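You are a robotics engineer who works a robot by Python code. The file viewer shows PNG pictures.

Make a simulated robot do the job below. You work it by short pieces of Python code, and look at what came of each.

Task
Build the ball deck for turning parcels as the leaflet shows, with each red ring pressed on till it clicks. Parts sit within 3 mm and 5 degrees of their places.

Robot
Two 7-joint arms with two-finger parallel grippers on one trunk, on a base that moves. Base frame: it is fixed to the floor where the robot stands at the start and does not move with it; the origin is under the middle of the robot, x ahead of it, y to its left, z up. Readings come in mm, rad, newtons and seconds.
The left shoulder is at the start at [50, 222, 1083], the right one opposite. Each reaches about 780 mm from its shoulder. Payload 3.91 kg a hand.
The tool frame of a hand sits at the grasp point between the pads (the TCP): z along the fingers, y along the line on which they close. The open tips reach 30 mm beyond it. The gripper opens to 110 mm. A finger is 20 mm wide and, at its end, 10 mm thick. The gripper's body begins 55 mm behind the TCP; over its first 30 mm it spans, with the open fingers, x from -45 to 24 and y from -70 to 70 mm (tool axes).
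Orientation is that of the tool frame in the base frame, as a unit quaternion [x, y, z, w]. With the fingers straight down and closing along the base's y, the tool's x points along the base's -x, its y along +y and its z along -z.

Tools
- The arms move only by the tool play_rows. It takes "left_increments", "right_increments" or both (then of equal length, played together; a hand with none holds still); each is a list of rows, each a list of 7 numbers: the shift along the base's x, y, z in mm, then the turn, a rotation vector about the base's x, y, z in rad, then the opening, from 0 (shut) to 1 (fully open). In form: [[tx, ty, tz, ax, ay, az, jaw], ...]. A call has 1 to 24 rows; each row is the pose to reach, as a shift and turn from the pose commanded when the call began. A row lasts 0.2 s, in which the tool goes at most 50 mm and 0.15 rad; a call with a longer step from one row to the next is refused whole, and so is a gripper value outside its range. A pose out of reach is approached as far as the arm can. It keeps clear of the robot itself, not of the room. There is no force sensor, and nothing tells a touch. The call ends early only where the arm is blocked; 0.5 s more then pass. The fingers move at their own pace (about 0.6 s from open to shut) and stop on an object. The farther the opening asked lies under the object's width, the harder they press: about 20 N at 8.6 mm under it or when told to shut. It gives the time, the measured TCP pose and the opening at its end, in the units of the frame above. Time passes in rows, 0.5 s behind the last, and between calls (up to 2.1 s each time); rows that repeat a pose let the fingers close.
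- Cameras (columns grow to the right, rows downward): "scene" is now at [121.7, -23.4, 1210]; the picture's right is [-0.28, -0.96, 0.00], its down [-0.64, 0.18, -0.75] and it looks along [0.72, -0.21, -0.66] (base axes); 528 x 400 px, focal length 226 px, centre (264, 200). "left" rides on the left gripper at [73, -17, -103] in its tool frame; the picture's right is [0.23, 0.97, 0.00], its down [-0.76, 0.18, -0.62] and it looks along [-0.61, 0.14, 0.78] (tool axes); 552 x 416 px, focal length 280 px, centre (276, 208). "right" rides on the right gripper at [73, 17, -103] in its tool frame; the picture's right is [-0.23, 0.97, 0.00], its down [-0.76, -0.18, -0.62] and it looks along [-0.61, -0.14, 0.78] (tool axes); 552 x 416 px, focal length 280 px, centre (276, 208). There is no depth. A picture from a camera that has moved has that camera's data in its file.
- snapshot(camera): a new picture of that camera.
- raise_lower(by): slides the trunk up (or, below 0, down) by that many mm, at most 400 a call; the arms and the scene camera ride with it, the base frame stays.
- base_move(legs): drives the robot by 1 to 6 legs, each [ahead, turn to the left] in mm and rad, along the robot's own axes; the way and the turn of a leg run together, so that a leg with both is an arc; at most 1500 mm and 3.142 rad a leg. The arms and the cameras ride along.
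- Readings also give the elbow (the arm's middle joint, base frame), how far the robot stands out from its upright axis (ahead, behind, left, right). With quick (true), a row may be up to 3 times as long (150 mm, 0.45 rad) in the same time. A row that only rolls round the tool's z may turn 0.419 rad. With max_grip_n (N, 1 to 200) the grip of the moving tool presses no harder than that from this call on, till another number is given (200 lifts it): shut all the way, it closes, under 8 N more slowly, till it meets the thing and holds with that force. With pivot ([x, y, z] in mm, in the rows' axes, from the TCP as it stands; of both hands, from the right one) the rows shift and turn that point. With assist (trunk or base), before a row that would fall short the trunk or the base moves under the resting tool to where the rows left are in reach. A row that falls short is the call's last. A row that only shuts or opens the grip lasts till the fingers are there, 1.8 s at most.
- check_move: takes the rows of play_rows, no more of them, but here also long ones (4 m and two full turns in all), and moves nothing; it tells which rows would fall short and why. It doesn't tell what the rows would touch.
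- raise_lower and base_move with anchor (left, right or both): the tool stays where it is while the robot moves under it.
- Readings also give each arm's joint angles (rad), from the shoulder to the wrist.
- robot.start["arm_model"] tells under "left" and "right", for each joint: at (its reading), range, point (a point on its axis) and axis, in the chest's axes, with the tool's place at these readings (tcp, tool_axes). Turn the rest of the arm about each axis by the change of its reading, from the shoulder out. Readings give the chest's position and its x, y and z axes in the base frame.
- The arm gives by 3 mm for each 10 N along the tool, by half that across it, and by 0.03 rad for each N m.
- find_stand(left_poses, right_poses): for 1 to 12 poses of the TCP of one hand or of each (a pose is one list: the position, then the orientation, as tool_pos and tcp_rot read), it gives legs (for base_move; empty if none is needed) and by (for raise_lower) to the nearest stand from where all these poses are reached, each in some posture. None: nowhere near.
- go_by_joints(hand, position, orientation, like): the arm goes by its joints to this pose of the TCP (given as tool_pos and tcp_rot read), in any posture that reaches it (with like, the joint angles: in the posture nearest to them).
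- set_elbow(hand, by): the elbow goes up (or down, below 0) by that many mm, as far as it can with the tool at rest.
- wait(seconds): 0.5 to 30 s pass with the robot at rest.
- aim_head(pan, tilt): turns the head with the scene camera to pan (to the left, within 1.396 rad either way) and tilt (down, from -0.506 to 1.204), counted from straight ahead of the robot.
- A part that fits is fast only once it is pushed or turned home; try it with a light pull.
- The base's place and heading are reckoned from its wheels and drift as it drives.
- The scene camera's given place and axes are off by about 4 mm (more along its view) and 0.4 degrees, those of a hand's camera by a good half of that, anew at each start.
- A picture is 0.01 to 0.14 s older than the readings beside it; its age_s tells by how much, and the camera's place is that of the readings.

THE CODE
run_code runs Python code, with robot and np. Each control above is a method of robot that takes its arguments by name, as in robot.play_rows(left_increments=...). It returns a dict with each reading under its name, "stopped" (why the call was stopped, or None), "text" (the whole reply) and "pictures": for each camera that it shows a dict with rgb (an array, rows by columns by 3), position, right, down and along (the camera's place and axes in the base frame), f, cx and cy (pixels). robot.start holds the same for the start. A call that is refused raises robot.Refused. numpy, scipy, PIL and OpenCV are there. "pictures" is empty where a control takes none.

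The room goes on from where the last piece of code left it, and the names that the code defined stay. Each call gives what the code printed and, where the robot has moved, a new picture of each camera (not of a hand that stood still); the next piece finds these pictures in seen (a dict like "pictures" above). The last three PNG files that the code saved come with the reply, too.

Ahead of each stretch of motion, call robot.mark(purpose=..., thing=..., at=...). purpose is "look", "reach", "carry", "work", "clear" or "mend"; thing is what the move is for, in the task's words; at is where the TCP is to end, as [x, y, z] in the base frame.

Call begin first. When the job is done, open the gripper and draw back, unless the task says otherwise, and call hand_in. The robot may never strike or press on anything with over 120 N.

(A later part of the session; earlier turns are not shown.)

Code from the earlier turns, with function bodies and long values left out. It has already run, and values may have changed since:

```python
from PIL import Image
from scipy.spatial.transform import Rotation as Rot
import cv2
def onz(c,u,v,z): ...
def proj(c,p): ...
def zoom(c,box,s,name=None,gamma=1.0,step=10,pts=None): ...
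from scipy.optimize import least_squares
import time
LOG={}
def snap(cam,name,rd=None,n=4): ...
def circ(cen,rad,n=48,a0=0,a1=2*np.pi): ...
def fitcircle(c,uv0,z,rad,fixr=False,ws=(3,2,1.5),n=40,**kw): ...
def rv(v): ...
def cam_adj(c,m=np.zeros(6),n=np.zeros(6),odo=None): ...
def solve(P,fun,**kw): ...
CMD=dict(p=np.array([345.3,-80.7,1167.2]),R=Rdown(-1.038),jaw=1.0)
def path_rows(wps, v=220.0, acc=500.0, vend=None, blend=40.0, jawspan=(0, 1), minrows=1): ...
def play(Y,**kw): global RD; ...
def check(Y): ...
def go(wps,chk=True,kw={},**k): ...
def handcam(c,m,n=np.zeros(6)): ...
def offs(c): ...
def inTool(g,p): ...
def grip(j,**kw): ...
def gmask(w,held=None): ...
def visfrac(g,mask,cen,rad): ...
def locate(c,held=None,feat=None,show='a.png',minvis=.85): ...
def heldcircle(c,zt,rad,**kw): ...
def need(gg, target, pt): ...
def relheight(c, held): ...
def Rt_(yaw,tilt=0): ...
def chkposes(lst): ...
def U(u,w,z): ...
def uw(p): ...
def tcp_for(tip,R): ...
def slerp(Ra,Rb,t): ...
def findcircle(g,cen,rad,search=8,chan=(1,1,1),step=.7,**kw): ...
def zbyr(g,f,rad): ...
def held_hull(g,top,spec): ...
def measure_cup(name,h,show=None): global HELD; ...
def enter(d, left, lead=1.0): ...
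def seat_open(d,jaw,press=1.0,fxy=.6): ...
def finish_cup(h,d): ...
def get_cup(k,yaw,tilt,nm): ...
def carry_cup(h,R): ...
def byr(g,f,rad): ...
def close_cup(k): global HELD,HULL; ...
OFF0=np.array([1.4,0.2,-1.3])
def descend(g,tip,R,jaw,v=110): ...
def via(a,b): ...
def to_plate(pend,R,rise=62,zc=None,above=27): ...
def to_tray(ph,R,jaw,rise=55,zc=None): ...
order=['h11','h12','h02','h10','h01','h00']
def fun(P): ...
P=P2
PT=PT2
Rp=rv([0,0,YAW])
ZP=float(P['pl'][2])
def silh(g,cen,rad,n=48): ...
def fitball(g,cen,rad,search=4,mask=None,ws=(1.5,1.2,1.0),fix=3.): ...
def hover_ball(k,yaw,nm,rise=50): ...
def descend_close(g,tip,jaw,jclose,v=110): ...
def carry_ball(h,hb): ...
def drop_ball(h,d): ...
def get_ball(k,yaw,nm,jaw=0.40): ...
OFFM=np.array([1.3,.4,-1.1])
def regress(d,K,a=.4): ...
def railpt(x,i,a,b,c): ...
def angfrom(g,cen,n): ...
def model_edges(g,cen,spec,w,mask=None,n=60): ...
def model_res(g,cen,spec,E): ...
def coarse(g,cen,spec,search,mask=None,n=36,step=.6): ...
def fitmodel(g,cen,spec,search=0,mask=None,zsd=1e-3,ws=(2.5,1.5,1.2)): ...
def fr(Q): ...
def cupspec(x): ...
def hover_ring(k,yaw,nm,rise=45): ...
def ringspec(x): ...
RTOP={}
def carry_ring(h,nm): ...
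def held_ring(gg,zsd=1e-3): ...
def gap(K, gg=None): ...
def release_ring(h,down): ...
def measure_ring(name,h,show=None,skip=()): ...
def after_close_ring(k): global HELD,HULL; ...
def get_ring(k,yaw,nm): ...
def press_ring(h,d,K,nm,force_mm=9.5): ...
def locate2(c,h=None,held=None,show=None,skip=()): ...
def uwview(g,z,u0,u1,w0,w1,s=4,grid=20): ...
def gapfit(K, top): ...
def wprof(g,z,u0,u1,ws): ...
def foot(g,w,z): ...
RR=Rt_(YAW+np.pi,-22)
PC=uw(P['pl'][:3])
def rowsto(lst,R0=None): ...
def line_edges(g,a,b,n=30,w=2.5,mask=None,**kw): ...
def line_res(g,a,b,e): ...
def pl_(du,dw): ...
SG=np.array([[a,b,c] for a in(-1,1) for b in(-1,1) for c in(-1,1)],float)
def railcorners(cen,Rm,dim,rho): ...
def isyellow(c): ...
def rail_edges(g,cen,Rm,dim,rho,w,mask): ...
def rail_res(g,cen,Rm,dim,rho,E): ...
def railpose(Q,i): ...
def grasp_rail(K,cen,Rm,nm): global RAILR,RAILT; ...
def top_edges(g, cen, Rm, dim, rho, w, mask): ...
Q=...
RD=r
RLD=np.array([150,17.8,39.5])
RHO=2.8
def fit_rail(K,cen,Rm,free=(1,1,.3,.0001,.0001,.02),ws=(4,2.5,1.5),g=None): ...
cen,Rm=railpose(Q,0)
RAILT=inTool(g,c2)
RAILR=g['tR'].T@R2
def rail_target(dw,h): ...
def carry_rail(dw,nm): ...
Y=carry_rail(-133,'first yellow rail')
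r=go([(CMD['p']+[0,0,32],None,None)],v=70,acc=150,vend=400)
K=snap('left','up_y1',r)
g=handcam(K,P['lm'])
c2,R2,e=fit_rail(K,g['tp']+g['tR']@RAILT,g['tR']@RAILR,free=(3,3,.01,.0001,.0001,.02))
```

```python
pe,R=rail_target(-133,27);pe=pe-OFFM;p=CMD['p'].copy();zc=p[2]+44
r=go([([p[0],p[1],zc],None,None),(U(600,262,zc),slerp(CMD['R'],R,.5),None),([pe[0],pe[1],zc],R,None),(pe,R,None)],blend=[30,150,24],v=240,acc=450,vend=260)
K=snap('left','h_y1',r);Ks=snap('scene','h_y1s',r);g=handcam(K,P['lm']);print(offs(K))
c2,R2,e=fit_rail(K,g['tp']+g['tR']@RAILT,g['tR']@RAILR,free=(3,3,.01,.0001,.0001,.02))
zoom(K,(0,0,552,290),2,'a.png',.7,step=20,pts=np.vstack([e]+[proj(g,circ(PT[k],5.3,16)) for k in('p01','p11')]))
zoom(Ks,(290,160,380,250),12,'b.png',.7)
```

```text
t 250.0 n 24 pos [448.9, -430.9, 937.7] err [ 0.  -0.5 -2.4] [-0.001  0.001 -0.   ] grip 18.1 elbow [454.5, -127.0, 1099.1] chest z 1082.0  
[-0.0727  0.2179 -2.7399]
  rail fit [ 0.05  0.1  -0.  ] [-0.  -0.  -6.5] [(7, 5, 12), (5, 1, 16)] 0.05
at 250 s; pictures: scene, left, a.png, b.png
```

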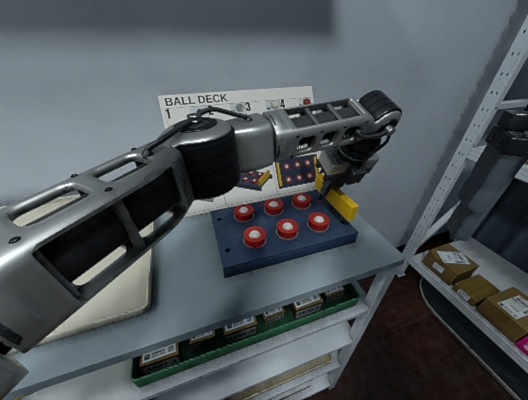

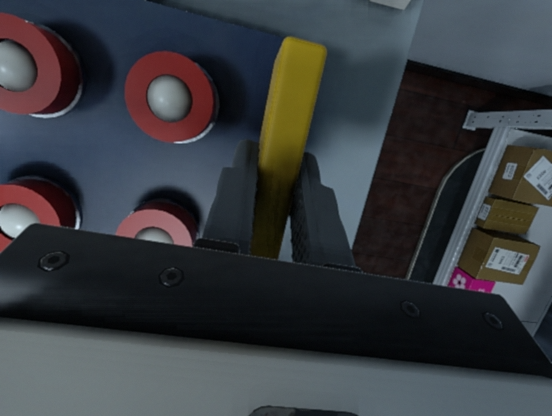

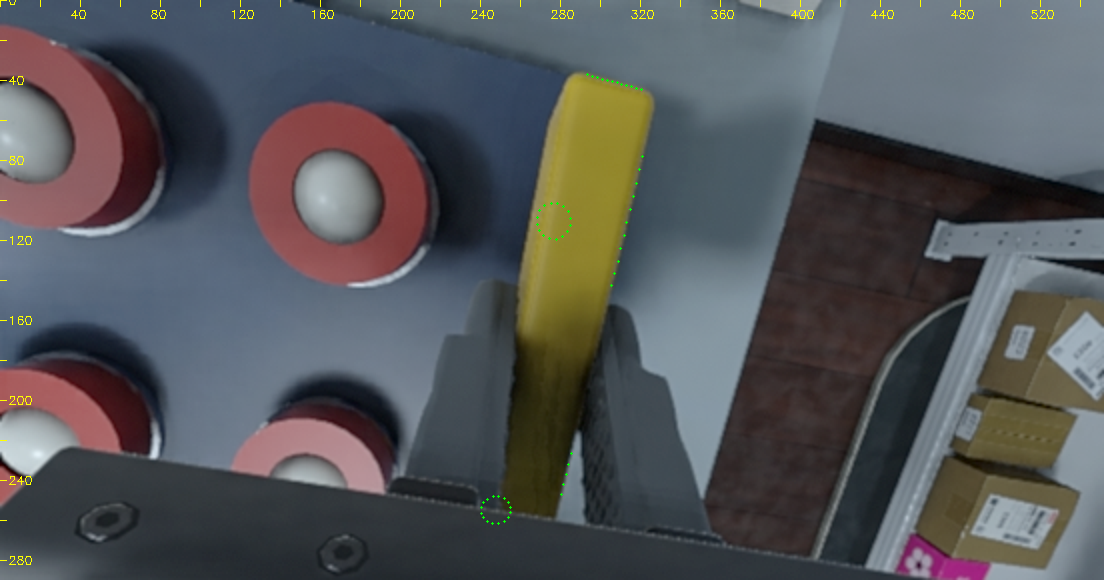

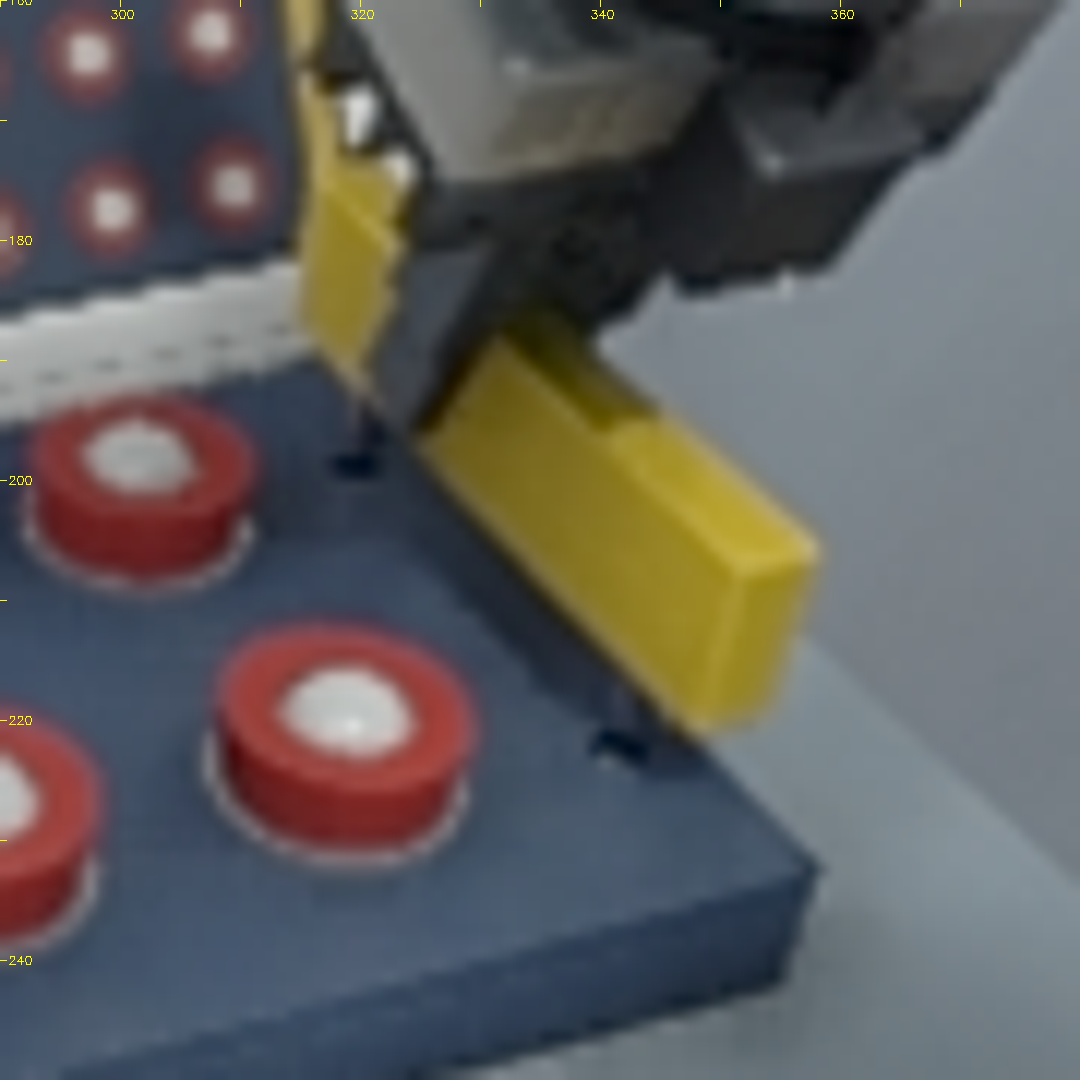

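```python
seqv=['rl_h01','hr_h12','re_h12','rl_h12','hr_h02','re_h02','rl_h02','hr_h11','re_h11','rl_h11','hr_h10','re_h10','fp0','fp1','hr_h00','re_h00','rl_h00','h_y1']
since={'h01':'rl_h01','h12':'rl_h12','h02':'rl_h02','h11':'rl_h11','h10':'fp1','h00':'rl_h00'}
RINGHULL=np.vstack([circ([0,0,z],29,14) for z in(17,39)])
def railhull(): return RAILT+(SG*(RLD/2+1))@RAILR.T
def rspec(x): return [(x[0],x[1],95,180,dict(chan=(-.8,.4,.4))),(x[0],x[1],0,60,dict(thr=4)),(x[2],x[3],0,55,dict(sign=-1))]
LINES={'right':((-80,-150),(80,-150)),'left':((-80,150),(80,150)),'far':((90,-140),(90,140))}
def deck_edges(g,mask,rings,rd,w,pos):
    E={}
    for k in rings:
        if visfrac(g,mask,pos[k]+[0,0,20],22)>.3: E[k]=model_edges(g,pos[k],rspec(rd),w,mask)
    m2=mask.astype(np.uint8)
    for k in order:
        X=np.vstack([circ(PT[k]+[0,0,z],26,16) for z in(0,22)])
        if ((X-g['position'])@g['along']).min()>10: cv2.fillConvexPoly(m2,cv2.convexHull(np.clip(proj(g,X),-2000,2000).astype(np.int32)),1)
    m2=m2>0
    for k in PT:
        if k[0]=='p' and visfrac(g,m2,PT[k],5.3)>.7: E[k]=model_edges(g,PT[k],[(5.35,0,0,180,{})],w,m2,n=24)
    for k,(a,b) in LINES.items():
        e=line_edges(g,pl_(*a),pl_(*b),n=30,w=w,mask=m2,thr=4)
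        if len(e)>4: E[k]=e
    return E
def deck_res(g,E,rd,pos,det=False):
    out={}
    for k,e in E.items():
        if k in LINES: out[k]=line_res(g,pl_(*LINES[k][0]),pl_(*LINES[k][1]),e)
        elif k[0]=='p': out[k]=model_res(g,PT[k],[(5.35,0)],e)
        else: out[k]=model_res(g,pos[k],rspec(rd),e)
    return out if det else np.concatenate(list(out.values())+[np.zeros(0)])
def vmask(n): return gmask(LOG[n]['rd']['left_grip_width']+2,railhull() if '_y' in n else None if n[:2] in('rl','fp') else RINGHULL)
B={'rd':[22.3,20.2,24.1,3.8],**{k:(RTOP[k]-PT[k])[:2] for k in order},**{n:np.zeros(6) for n in seqv}}
posof=lambda B:{k:PT[k]+np.r_[B[k],0] for k in order}
t0=time.time();MK={n:vmask(n) for n in seqv}
for w in(3,1.5):
    ED={n:deck_edges(handcam(LOG[n],P['lm'],B[n]),MK[n],[k for k in order if seqv.index(since[k])<=seqv.index(n)],B['rd'],w,posof(B)) for n in seqv}
    def fb(B):
        ps=posof(B)
        return np.concatenate([deck_res(handcam(LOG[n],P['lm'],B[n]),ED[n],B['rd'],ps)/1. for n in seqv]+[B[n]/[.6,.6,.6,.0013,.0013,.0015] for n in seqv]+[(B['rd']-np.array([22.3,20.2,24.1,3.8]))/[.3,1,.3,.5]])
    B,SB,s=solve(B,fb,loss='soft_l1',f_scale=.5,max_nfev=6)
print(time.time()-t0,B['rd'],np.median(np.abs(s.fun)))
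for k in order: print(k,B[k].round(2),SB[k].round(2),(RTOP[k]-PT[k])[:2].round(2))
print(B['h_y1'],SB['h_y1'])
gg=handcam(K,P['lm'],B['h_y1']);print({k:(len(v),round(float(np.median(np.abs(v))),2)) for k,v in deck_res(gg,ED['h_y1'],B['rd'],posof(B),True).items() if len(v)})
zoom(K,(0,0,330,290),4,'a.png',.7,step=20,pts=np.vstack([np.vstack(e) if isinstance(e,list) else e for e in ED['h_y1'].values()]))
```

```text
31.821141719818115 [22.6071 20.6773 24.0891  3.9465] 0.10235144800464806
h11 [-0.05  0.76] [0.14 0.12] [0.09 0.79]
h12 [ 0.56 -0.14] [0.11 0.14] [ 0.39 -0.39]
h02 [-0.33  0.85] [0.17 0.18] [-0.39  0.68]
h10 [ 0.77 -0.13] [0.23 0.23] [ 0.83 -0.18]
h01 [0.51 0.74] [0.14 0.13] [0.56 0.72]
h00 [-0.98 -0.14] [0.25 0.28] [-0.9   0.05]
[-0.1076 -0.3507  0.0998 -0.      0.0001 -0.0001] [0.1741 0.2244 0.3483 0.0013 0.0013 0.0013]
{'h11': (39, 0.08), 'h12': (64, 0.13), 'far': (7, 0.08)}
at 250 s; pictures: a.png
```

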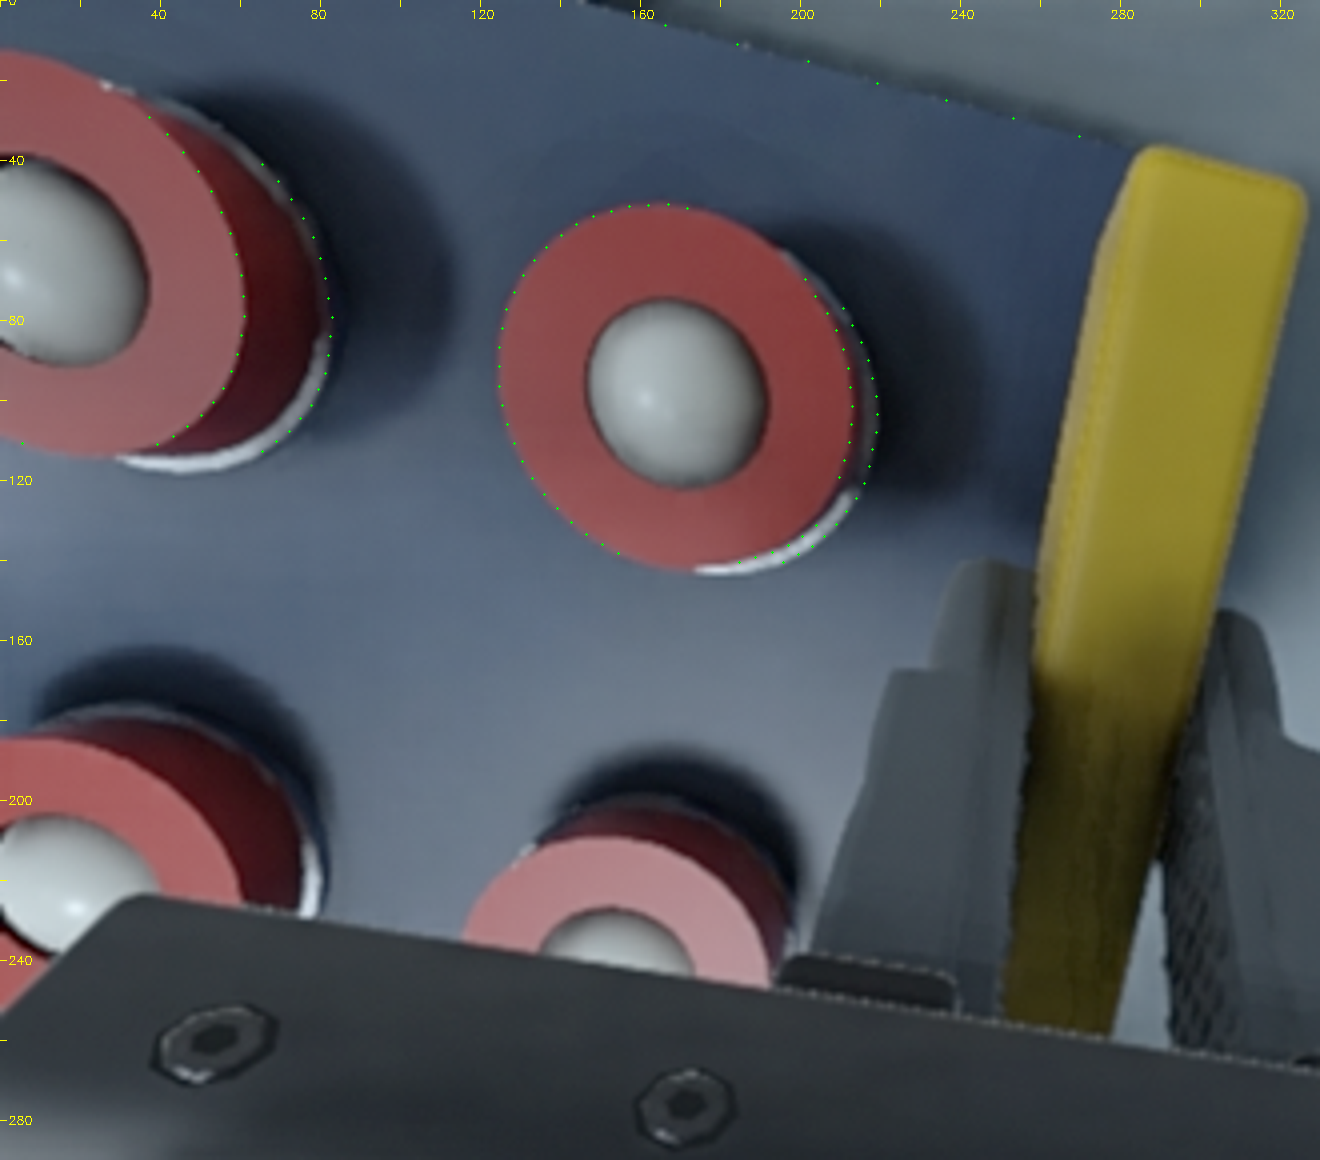

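```python
RPOS=posof(B);RD_=B['rd']
def locate3(K,rings=order):
    mask=gmask(K['rd']['left_grip_width']+2,railhull());x=np.zeros(6)
    for w in(3,1.8,1.3):
        E=deck_edges(handcam(K,P['lm'],x),mask,rings,RD_,w,RPOS)
        x=least_squares(lambda x:np.r_[deck_res(handcam(K,P['lm'],x),E,RD_,RPOS)/1.,x/[.9,.9,.6,.0013,.0013,.002]],x,loss='soft_l1',f_scale=.5,x_scale=[1,1,1,.002,.002,.002]).x
    gg=handcam(K,P['lm'],x);print('  locate',x[:3].round(2),(x[3:]*1e3).round(1),{k:(len(v),round(float(np.median(np.abs(v))),2)) for k,v in deck_res(gg,E,RD_,RPOS,True).items() if len(v)})
    return gg
def measure_rail(name,j,L=17):
    K=snap('left',name,RD);gg=locate3(K);c=gg['tp']+gg['tR']@RAILT;Rm=gg['tR']@RAILR
    c2,R2,e=fit_rail(K,c,Rm,free=(3,3,.01,.0001,.0001,.02),g=gg)
    errs=[uw(PT['p%d%d'%(i,j)]-(c+Rm@[(i-.5)*100,0,-RLD[2]/2-L])) for i in(0,1)]
    rot=Rot.from_matrix(Rp@Rm.T).as_rotvec();d=Rp@np.mean(errs,0);d[2]-=L
    print('  hole minus pin tip (u,w,z): near',errs[0].round(2),'far',errs[1].round(2),'rot',(uw(rot)*1e3).round(1),'to seat',d.round(2),'offs',offs(K).round(1))
    return K,gg,d,rot
K,gg,d,rot=measure_rail('h_y1',1)
sc=cam_adj(Ks,P['scene']);sh=np.mean([fitcircle(sc,proj(sc,PT[k]),ZP,5.3,ws=(2,1),sign=1,fixr=True)['uv']-proj(sc,PT[k]) for k in('p01','p11')],0);print(sh)
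c=gg['tp']+gg['tR']@RAILT;Rm=gg['tR']@RAILR
pts=np.vstack([proj(sc,c+Rm@[sx*50,0,-RLD[2]/2-L])+sh for sx in(-1,1) for L in(10,15,20)]+[proj(sc,c+(SG*RLD/2)@Rm.T)+sh])
Ks8=snap('scene','h_y1s',RD,n=12)
im=Ks8['img'].copy();im=np.clip((im-25)*3.2,0,255).astype(np.uint8)
Image.fromarray(np.hstack([zoom(im,(312,184,328,204),34,pts=pts),zoom(im,(334,208,350,228),34,pts=pts)])).save('b.png')
```

```text
locate [-0.14 -0.38  0.18] [ 0.   0.1 -0.2] {'h11': (39, 0.09), 'h12': (64, 0.11), 'far': (7, 0.08)}
  rail fit [ 0.05  0.1  -0.  ] [-0.  -0.  -6.5] [(7, 5, 12), (5, 1, 16)] 0.04
  hole minus pin tip (u,w,z): near [ 1.29  1.17 -8.59] far [ 1.22  1.19 -8.51] rot [ 2.  -0.8  0.2] to seat [  1.6    0.64 -25.55] offs [-0.1  0.2 -2.7]
[ 0.0418 -0.0634]
at 250 s; pictures: b.png
```

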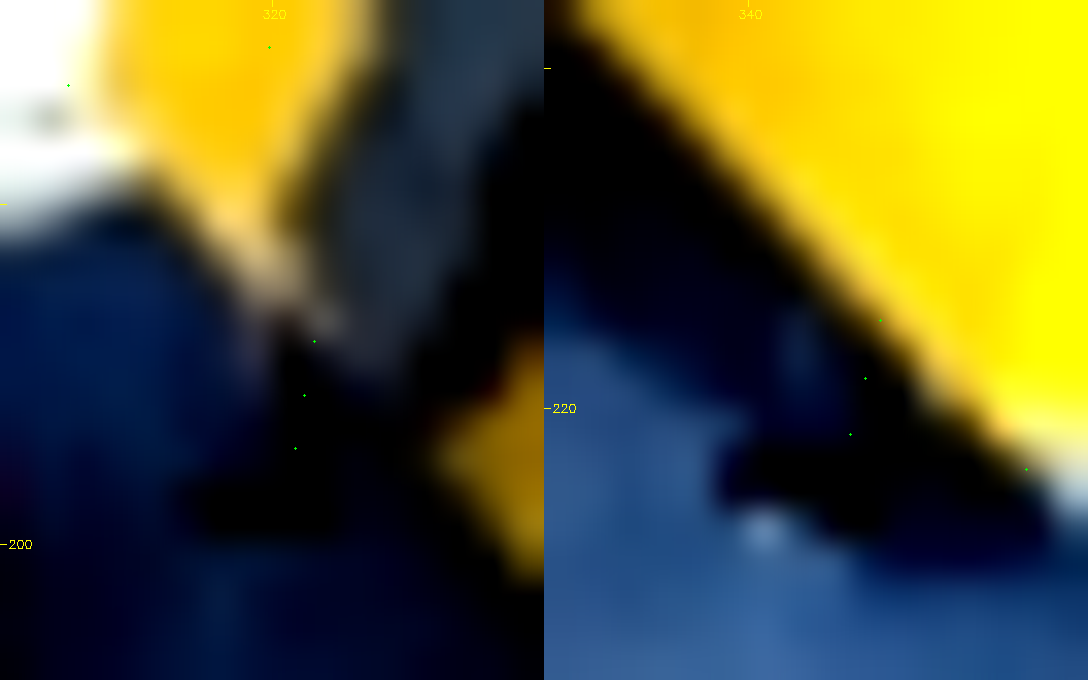

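```python
d2=regress(d,K,.25);r=go([(CMD['p']+[d2[0],d2[1],d[2]+19.5],None,None)],v=25,acc=150,minrows=2)
K,gg,d,rot=measure_rail('i_y1',1)
```

```text
t 250.8 n 2 pos [452.0, -429.6, 932.3] err [ 1.9  0.2 -1.8] [-0.001  0.001 -0.   ] grip 18.1 elbow [450.3, -123.0, 1095.4] chest z 1082.0  
  locate [-0.52 -0.54 -0.15] [-0.2  0.1 -0.1] {'h11': (38, 0.07), 'h12': (64, 0.11), 'far': (6, 0.16)}
  rail fit [0.08 0.09 0.  ] [-0.  -0.  -6.8] [(7, 5, 12), (5, 1, 16)] 0.06
  hole minus pin tip (u,w,z): near [-0.27 -0.24 -2.43] far [-0.34 -0.17 -2.27] rot [ 1.9 -1.7  0.8] to seat [ -0.36  -0.08 -19.35] offs [ 1.   0.5 -2.6]
at 251 s; pictures: scene, left
```

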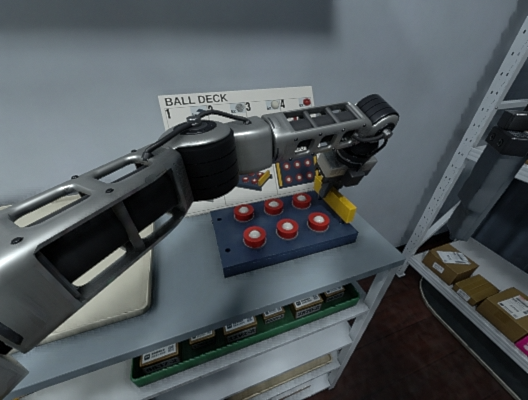

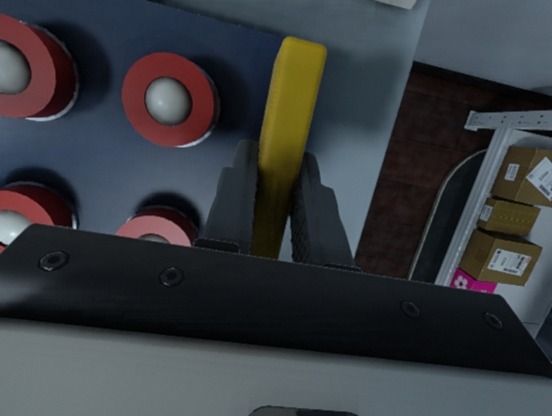

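```python
r=go([(CMD['p']+[-.3,-.05,-10],None,None)],v=22,acc=150)
K,gg,d,rot=measure_rail('j_y1',1)
```

```text
t 251.8 n 3 pos [451.9, -429.8, 922.8] err [ 2.1  0.1 -1.3] [-0.005  0.006  0.001] grip 18.1 elbow [453.9, -116.8, 1088.8] chest z 1082.0  
  locate [-0.01 -0.19 -0.18] [-0.2  0.1 -0.1] {'h11': (38, 0.08), 'h12': (64, 0.13), 'far': (6, 0.27)}
  rail fit [0.2  0.09 0.  ] [-0.  -0.  -6.9] [(7, 5, 12), (5, 1, 16)] 0.08
  hole minus pin tip (u,w,z): near [-0.42 -0.44  7.06] far [-0.49 -0.58  7.36] rot [ 6.3 -3.  -1.3] to seat [-0.61 -0.31 -9.79] offs [ 1.3  0.6 -2.1]
at 252 s; pictures: scene, left
```

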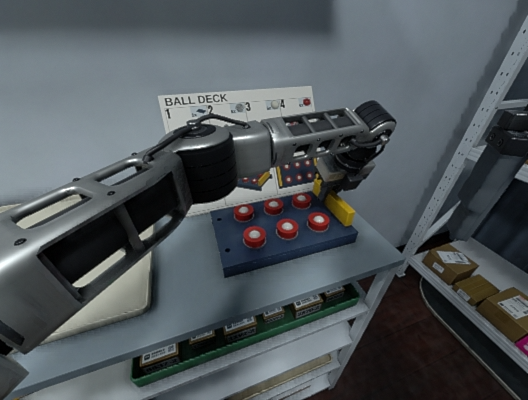

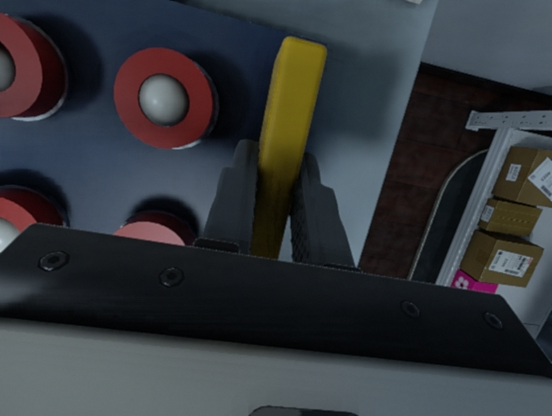

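```python
robot.mark(purpose="work",thing="first yellow rail, pressed home",at=(gg['tp']+d).tolist())
r=go([(CMD['p']+[-.4,-.2,d[2]-6.5],None,None)],v=24,acc=150,vend=120)
K,gg,d,rot=measure_rail('k_y1',1);Ks=snap('scene','k_y1s',r);zoom(Ks,(290,170,380,250),12,'b.png',.7)
```

```text
t 252.9 n 4 pos [449.9, -429.3, 912.3] err [0.5 0.8 4.5] [-0.005  0.002  0.001] grip 18.1 elbow [453.9, -125.6, 1084.1] chest z 1083.4  
  locate [ 0.32 -0.94 -0.08] [-0.3  0.1 -0.3] {'h11': (34, 0.15), 'h12': (68, 0.14), 'far': (5, 0.29)}
  rail fit [ 0.24 -0.05  0.  ] [-0.  -0.  -3.6] [(7, 5, 12), (5, 1, 16)] 0.05
  hole minus pin tip (u,w,z): near [-0.25 -0.2  16.17] far [-0.32 -0.36 16.14] rot [ 5.2  0.3 -1.6] to seat [-0.37 -0.16 -0.85] offs [0.9 1.4 5.2]
at 253 s; pictures: scene, left, b.png
```

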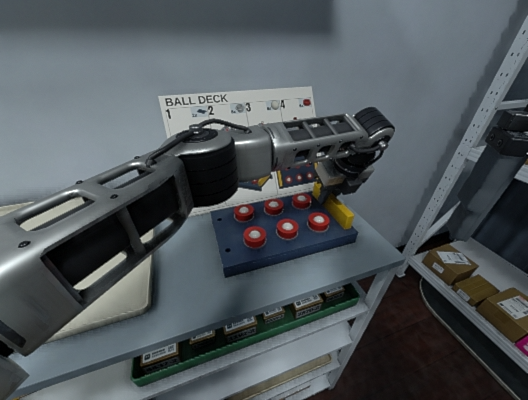

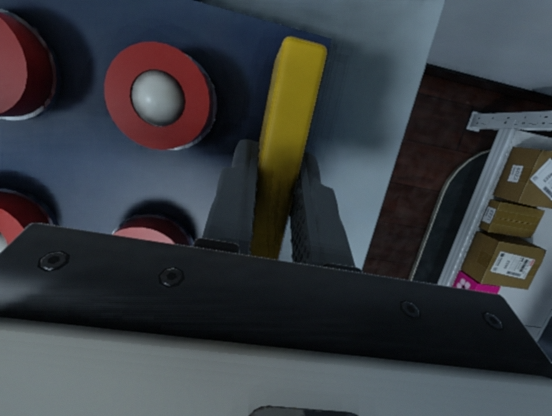

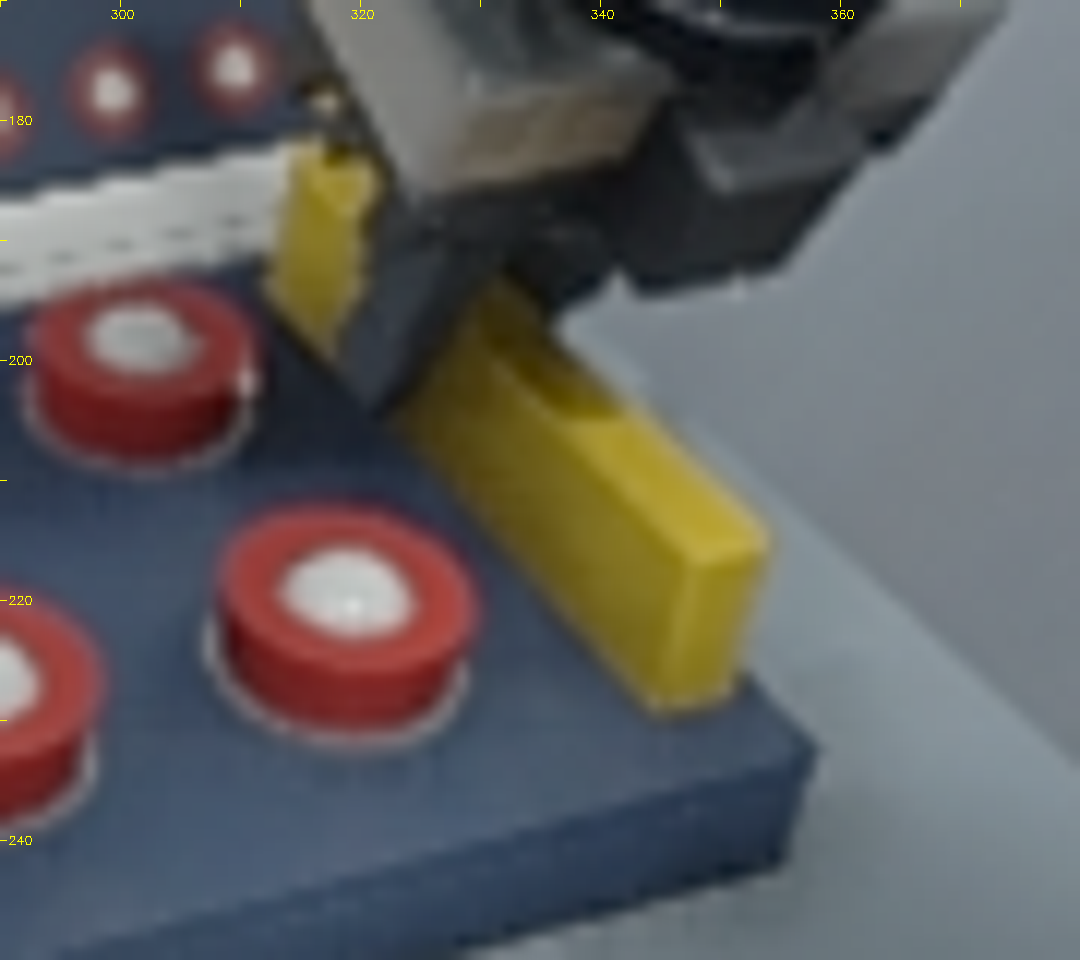

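```python
z0=gg['tp'][2]
r=go([(CMD['p']+[0,0,-4.5],None,None)],v=24,minrows=2)
K,gg,d,rot=measure_rail('l_y1',1);z1=gg['tp'][2]
robot.mark(purpose="work",thing="first yellow rail, tried with a light pull",at=(gg['tp']+[0,0,3]).tolist())
r=go([(CMD['p']+[0,0,offs(K)[2]+2+3.5],None,None)],v=35)
K,gg,d,rot=measure_rail('m_y1',1);print(z0,z1,gg['tp'][2])
```

```text
t 253.4 n 2 pos [449.9, -429.2, 912.2] err [0.5 0.9 8.9] [-0.01   0.001 -0.   ] grip 18.2 elbow [454.7, -122.5, 1082.7] chest z 1083.4  
  locate [-0.14 -0.61 -0.03] [ 0.  -0.  -0.1] {'h12': (68, 0.14)}
  rail fit [ 0.2  -0.09  0.  ] [-0.  -0.  -2.7] [(7, 5, 12), (5, 1, 16)] 0.05
  hole minus pin tip (u,w,z): near [-0.4  -0.11 16.25] far [-0.47 -0.23 15.81] rot [ 8.6  4.4 -1.2] to seat [-0.47 -0.   -0.97] offs [1.3 1.2 9.8]
t 254.4 n 3 pos [451.4, -428.7, 917.2] err [ 2.   1.4 -1.4] [-0.003  0.006  0.001] grip 18.1 elbow [454.5, -120.0, 1084.1] chest z 1081.6  
  locate [-0.07 -0.99  0.54] [-0.1 -0.  -0.4] {'h11': (38, 0.1), 'h12': (64, 0.14)}
  rail fit [0.19 0.04 0.  ] [-0.  -0.  -5.6] [(7, 5, 12), (5, 1, 16)] 0.09
  hole minus pin tip (u,w,z): near [-0.53 -0.5  11.48] far [-0.61 -0.57 11.89] rot [ 5.7 -4.1 -0.8] to seat [-0.73 -0.29 -5.31] offs [ 1.9  1.6 -1.8]
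912.8552184270828 913.0301114447806 917.2679488916234
at 254 s; pictures: scene, left
```

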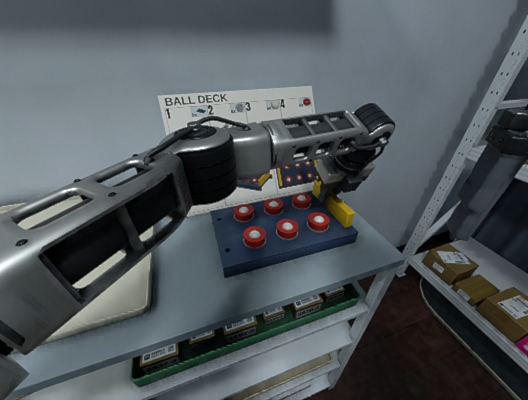

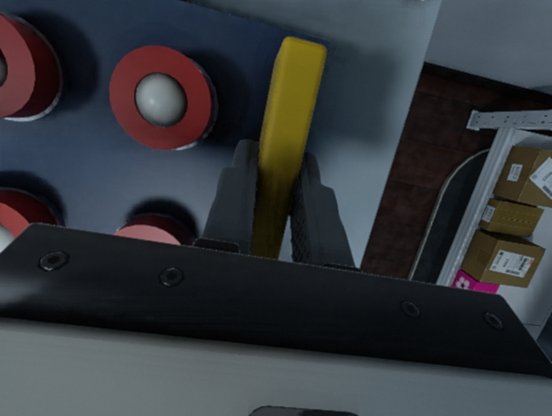

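```python
robot.mark(purpose="clear",thing="first yellow rail, set back down and let go",at=(gg['tp']+[0,0,-4.4]).tolist())
Y=path_rows([(CMD['p']+[-.4,-.2,-5.6],None,None)],v=30,vend=150);Y=np.vstack([Y,Y[-1]]);Y[-1,6]=.26
r=play(Y);K=snap('left','rl_y1',r);gg=locate3(K)
c2,R2,e=fit_rail(K,U(PC[0],PC[1]-133,ZP+RLD[2]/2+.9),Rp,free=(3,3,.01,.0001,.0001,.02),g=gg)
cen,Rm=railpose(Q,1);yaw=np.arctan2(Rm[1,0],Rm[0,0]);R=Rt_(yaw+np.pi,-22);tcp=tcp_for(cen+Rm@[22,0,RLD[2]/2-24],R)
robot.mark(purpose="reach",thing="second yellow rail",at=tcp.tolist())
p=CMD['p'].copy();zc=p[2]+66;ph=tcp+[0,0,52]-OFF0
Y=path_rows([([p[0],p[1],zc],None,None),(U(600,262,zc),slerp(CMD['R'],R,.5),.33),(ph+[0,0,8],R,.33),(ph,R,.33)],blend=[30,150,4],v=245,acc=500,vend=350);print(len(Y))
t=check(Y);assert 'every row' in t
r=play(Y);K=snap('left','a_y2',r);Ks=snap('scene','y1_s',r)
cen,Rm,e=fit_rail(K,cen,Rm,free=(3,3,.01,.0001,.0001,.01))
zoom(K,(150,0,420,280),4,'a.png',.8,step=20,pts=e);zoom(Ks,(195,170,375,285),6,'b.png',.8)
```

```text
t 255.3 n 3 pos [450.1, -429.8, 910.7] err [ 1.1  0.5 -2.3] [0.001 0.003 0.   ] grip 28.4 elbow [452.3, -125.0, 1083.6] chest z 1081.8  
  locate [-0.03 -1.13  0.22] [ 0.1 -0.1 -0.1] {'h12': (66, 0.13), 'far': (5, 0.1)}
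  rail fit [0.66 0.13 0.  ] [-0.  -0.  -2.4] [(7, 5, 12), (5, 1, 23)] 0.07
23
every row is in reach
t 260.4 n 23 pos [879.5, 391.1, 959.6] err [ 1.7  1.4 -1. ] [-0.001 -0.004  0.001] grip 36.0 elbow [533.4, 372.7, 1075.3] chest z 1082.4  
  rail fit [ 0.08 -0.19  0.  ] [-0.  -0.  -1.7] [(7, 5, 8), (5, 1, 40)] 0.07
at 260 s; pictures: scene, left, a.png, b.png
```

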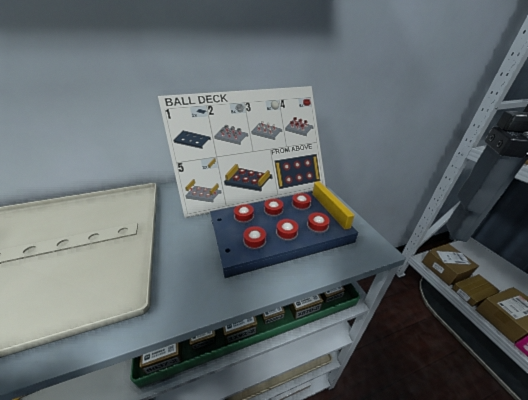

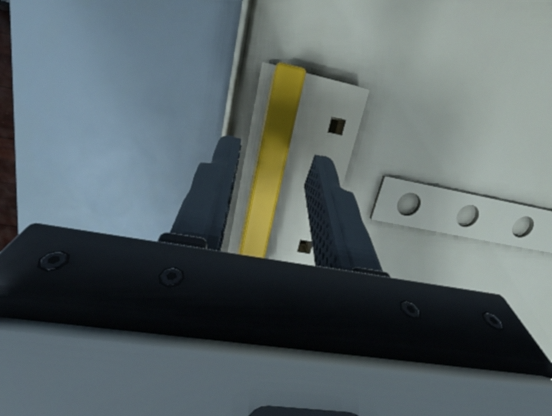

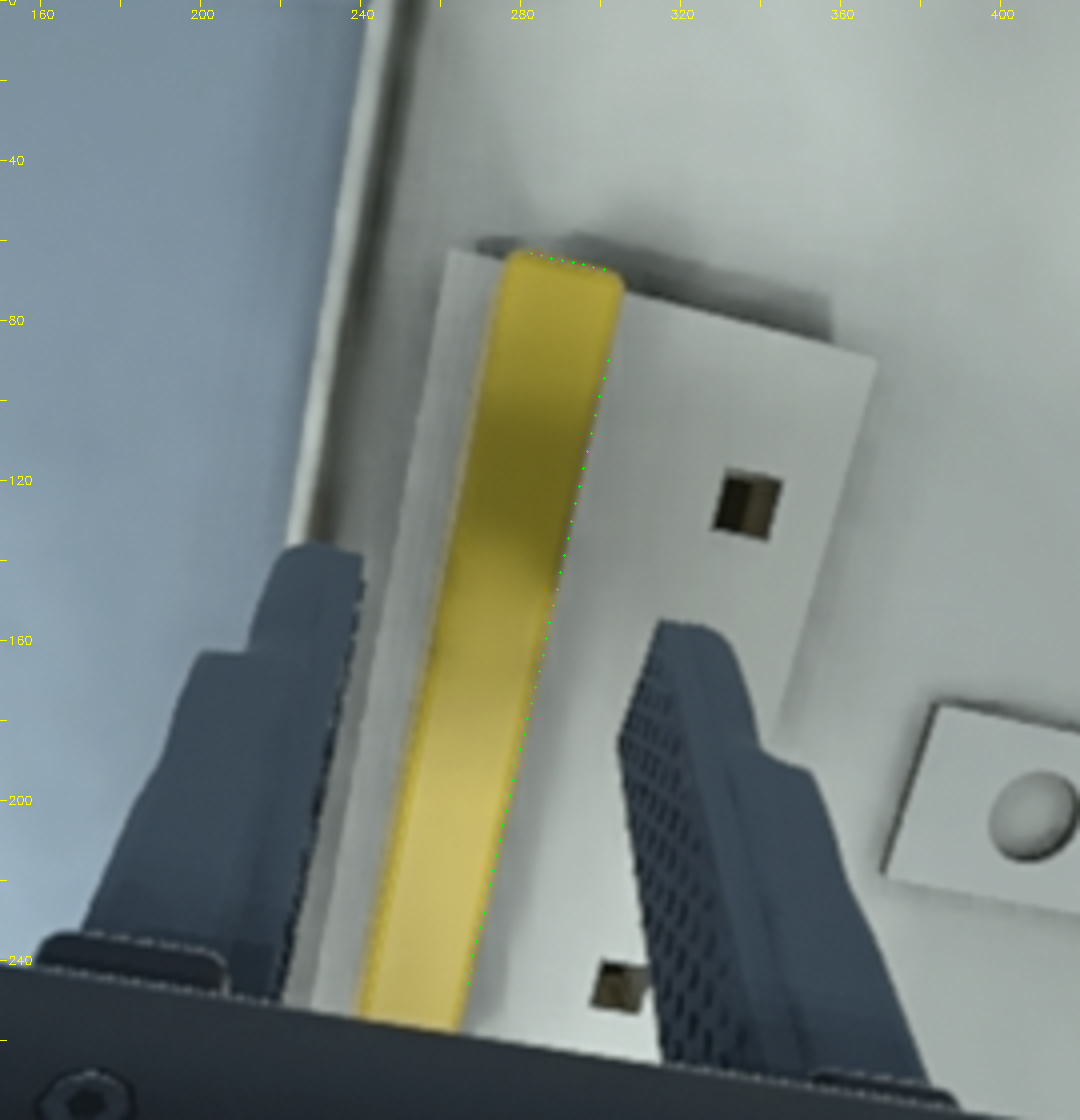

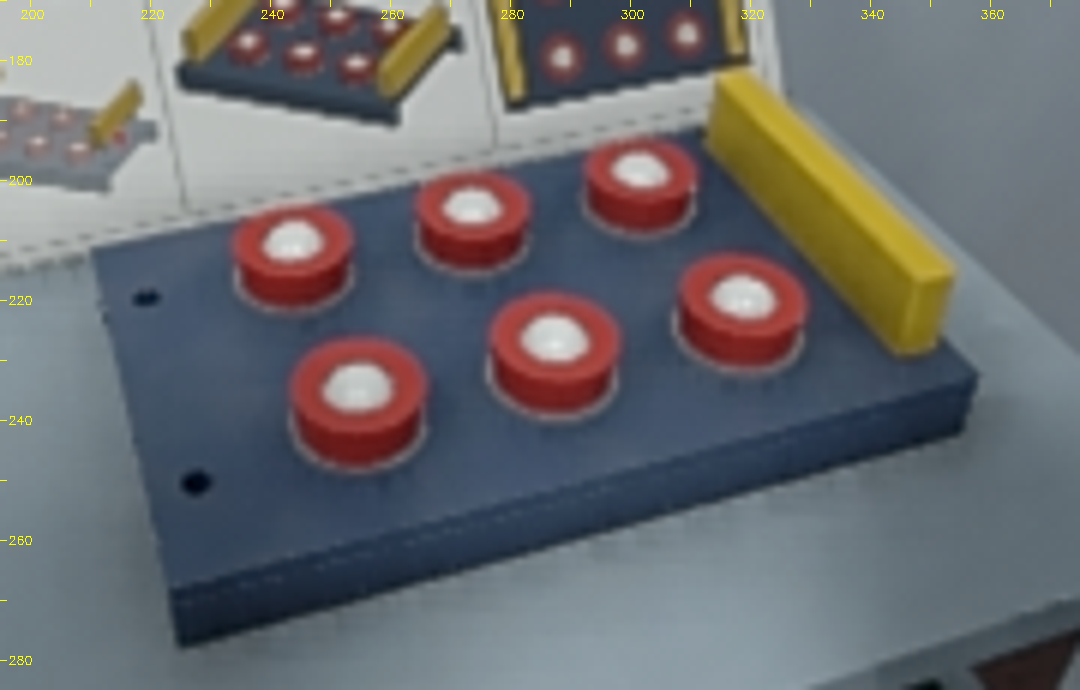

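```python
g=handcam(K,P['lm'])
for z in(862,864,866):
    a,b=uw(onz(g,336.8,126,z)),uw(onz(g,304.8,246.6,z));print(z,a.round(1),b.round(1),np.linalg.norm(a-b).round(2))
yaw=np.arctan2(Rm[1,0],Rm[0,0]);R=Rt_(yaw+np.pi,-22);tip=cen+Rm@[22,0,RLD[2]/2-24]
d=tcp_for(tip,R)-g['tp'];o=g['tp']-CMD['p'];pe=CMD['p']+d+.6*(o-OFF0)
Y=path_rows([(pe+[0,0,30],R,.28),(pe,R,.28)],v=100,vend=150,blend=12);Y=np.vstack([Y,Y[-1]]);Y[-1,6]=0
r=play(Y);K=snap('left','cl_y2',r);g=handcam(K,P['lm']);c2,R2,e=fit_rail(K,cen,Rm,free=(3,3,.01,.0001,.0001,.02))
RAILT1,RAILR1=RAILT,RAILR
RAILT=inTool(g,c2);RAILR=g['tR'].T@R2;print(RAILT,(Rot.from_matrix(RAILR).inv()*(RR.inv()*Rot.from_matrix(Rp))).as_rotvec(),offs(K))
zoom(K,(200,10,360,280),4,'b.png',.7,pts=e)
```

```text
862 [718.8 635.9 862. ] [618.6 634.8 862. ] 100.13
864 [718.6 636.5 864. ] [619.4 635.4 864. ] 99.21
866 [718.5 637.  866. ] [620.3 636.  866. ] 98.28
t 262.2 n 6 pos [879.2, 388.6, 907.8] err [ 1.4 -0.4 -0.6] [-0.001 -0.006  0.002] grip 17.7 elbow [530.1, 378.3, 1060.9] chest z 1083.4  
  rail fit [ 0.11 -0.7   0.  ] [0.  0.  0.3] [(7, 5, 12), (5, 1, 18)] 0.18
[-18.8572  -0.0789  18.887 ] [ 0.0003 -0.0045  0.0017] [ 0.8437  0.0309 -0.0694]
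at 262 s; pictures: scene, left, b.png
```

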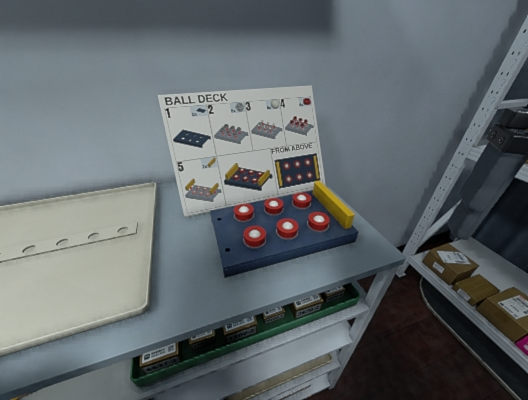

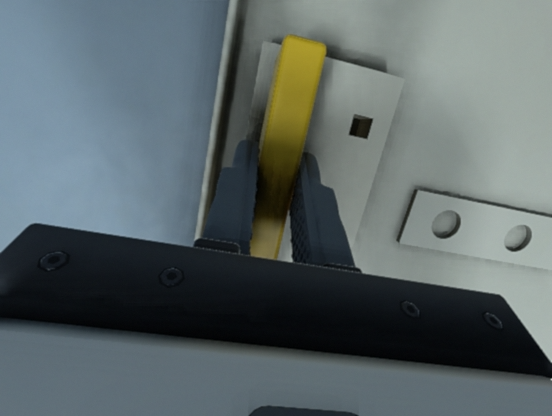

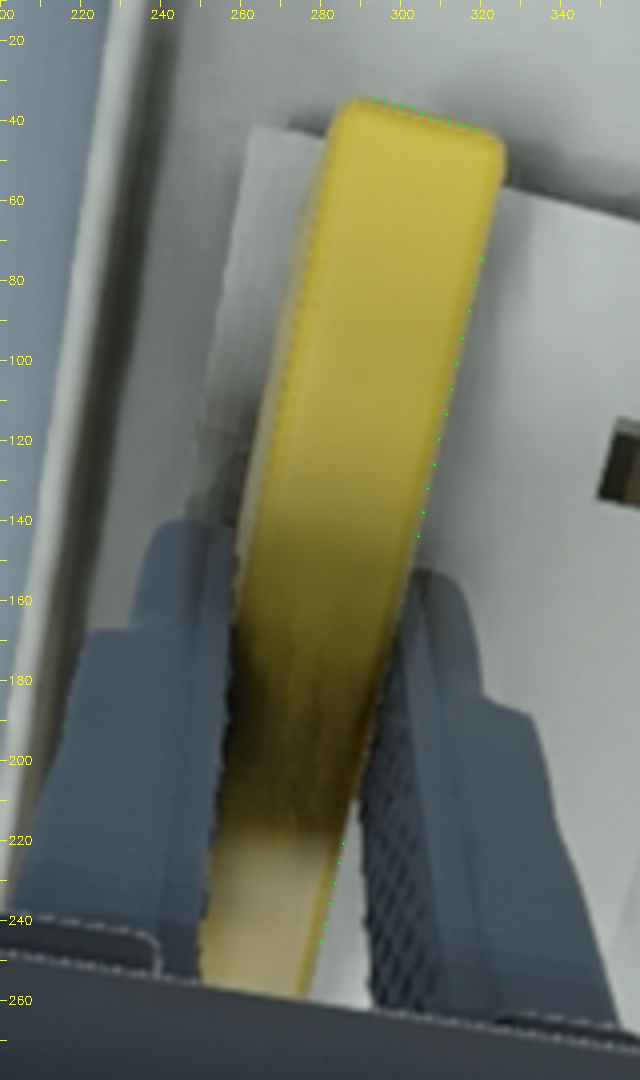

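```python
pe,R=rail_target(133,25.5)
robot.mark(purpose="carry",thing="second yellow rail",at=(pe-[0,0,24.5]).tolist())
pe=pe-OFFM;p=CMD['p'].copy();zc=p[2]+76
Y=path_rows([([p[0],p[1],zc],None,None),(U(605,262,zc),slerp(CMD['R'],R,.5),None),([pe[0],pe[1],zc-6],R,None),(pe,R,None)],blend=[32,150,24],v=235,acc=170,vend=220);print(len(Y),Y[:5,:3].round(0).tolist())
t=check(Y);assert 'every row' in t
r=play(Y)
K,gg,d,rot=measure_rail('h_y2',0);Ks=snap('scene','h_y2s',r)
zoom(K,(0,0,552,290),2,'a.png',.7,step=20,pts=np.vstack([proj(gg,circ(PT[k],5.3,16)) for k in('p00','p10')]+[proj(gg,circ(RPOS[k]+[0,0,20.7],22.6,24)) for k in order]))
zoom(Ks,(190,170,280,275),10,'b.png',.7)
```

```text
22 [[0.0, 0.0, 6.0], [0.0, 0.0, 19.0], [0.0, 0.0, 38.0], [-2.0, -4.0, 63.0], [-17.0, -28.0, 76.0]]
every row is in reach
t 266.9 n 22 pos [545.0, -181.6, 941.4] err [ 1.5  0.1 -0.8] [ 0.003  0.001 -0.002] grip 17.7 elbow [625.8, 85.8, 1087.5] chest z 1083.2  
  locate [ 0.78 -0.39 -0.28] [ 0.2  2.  -1.7] {'h11': (66, 0.11), 'h02': (26, 0.14), 'h10': (60, 0.32), 'h01': (30, 0.05), 'left': (5, 0.24), 'far': (15, 0.22)}
  rail fit [0.27 0.06 0.  ] [-0. -0. -8.] [(7, 5, 12), (5, 1, 18)] 0.08
  hole minus pin tip (u,w,z): near [-0.46  0.24 -8.5 ] far [-0.54  0.49 -8.29] rot [-1.4 -2.1  2.5] to seat [ -0.33   0.52 -25.4 ] offs [ 0.9  0.1 -0.9]
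at 267 s; pictures: scene, left, a.png, b.png
```

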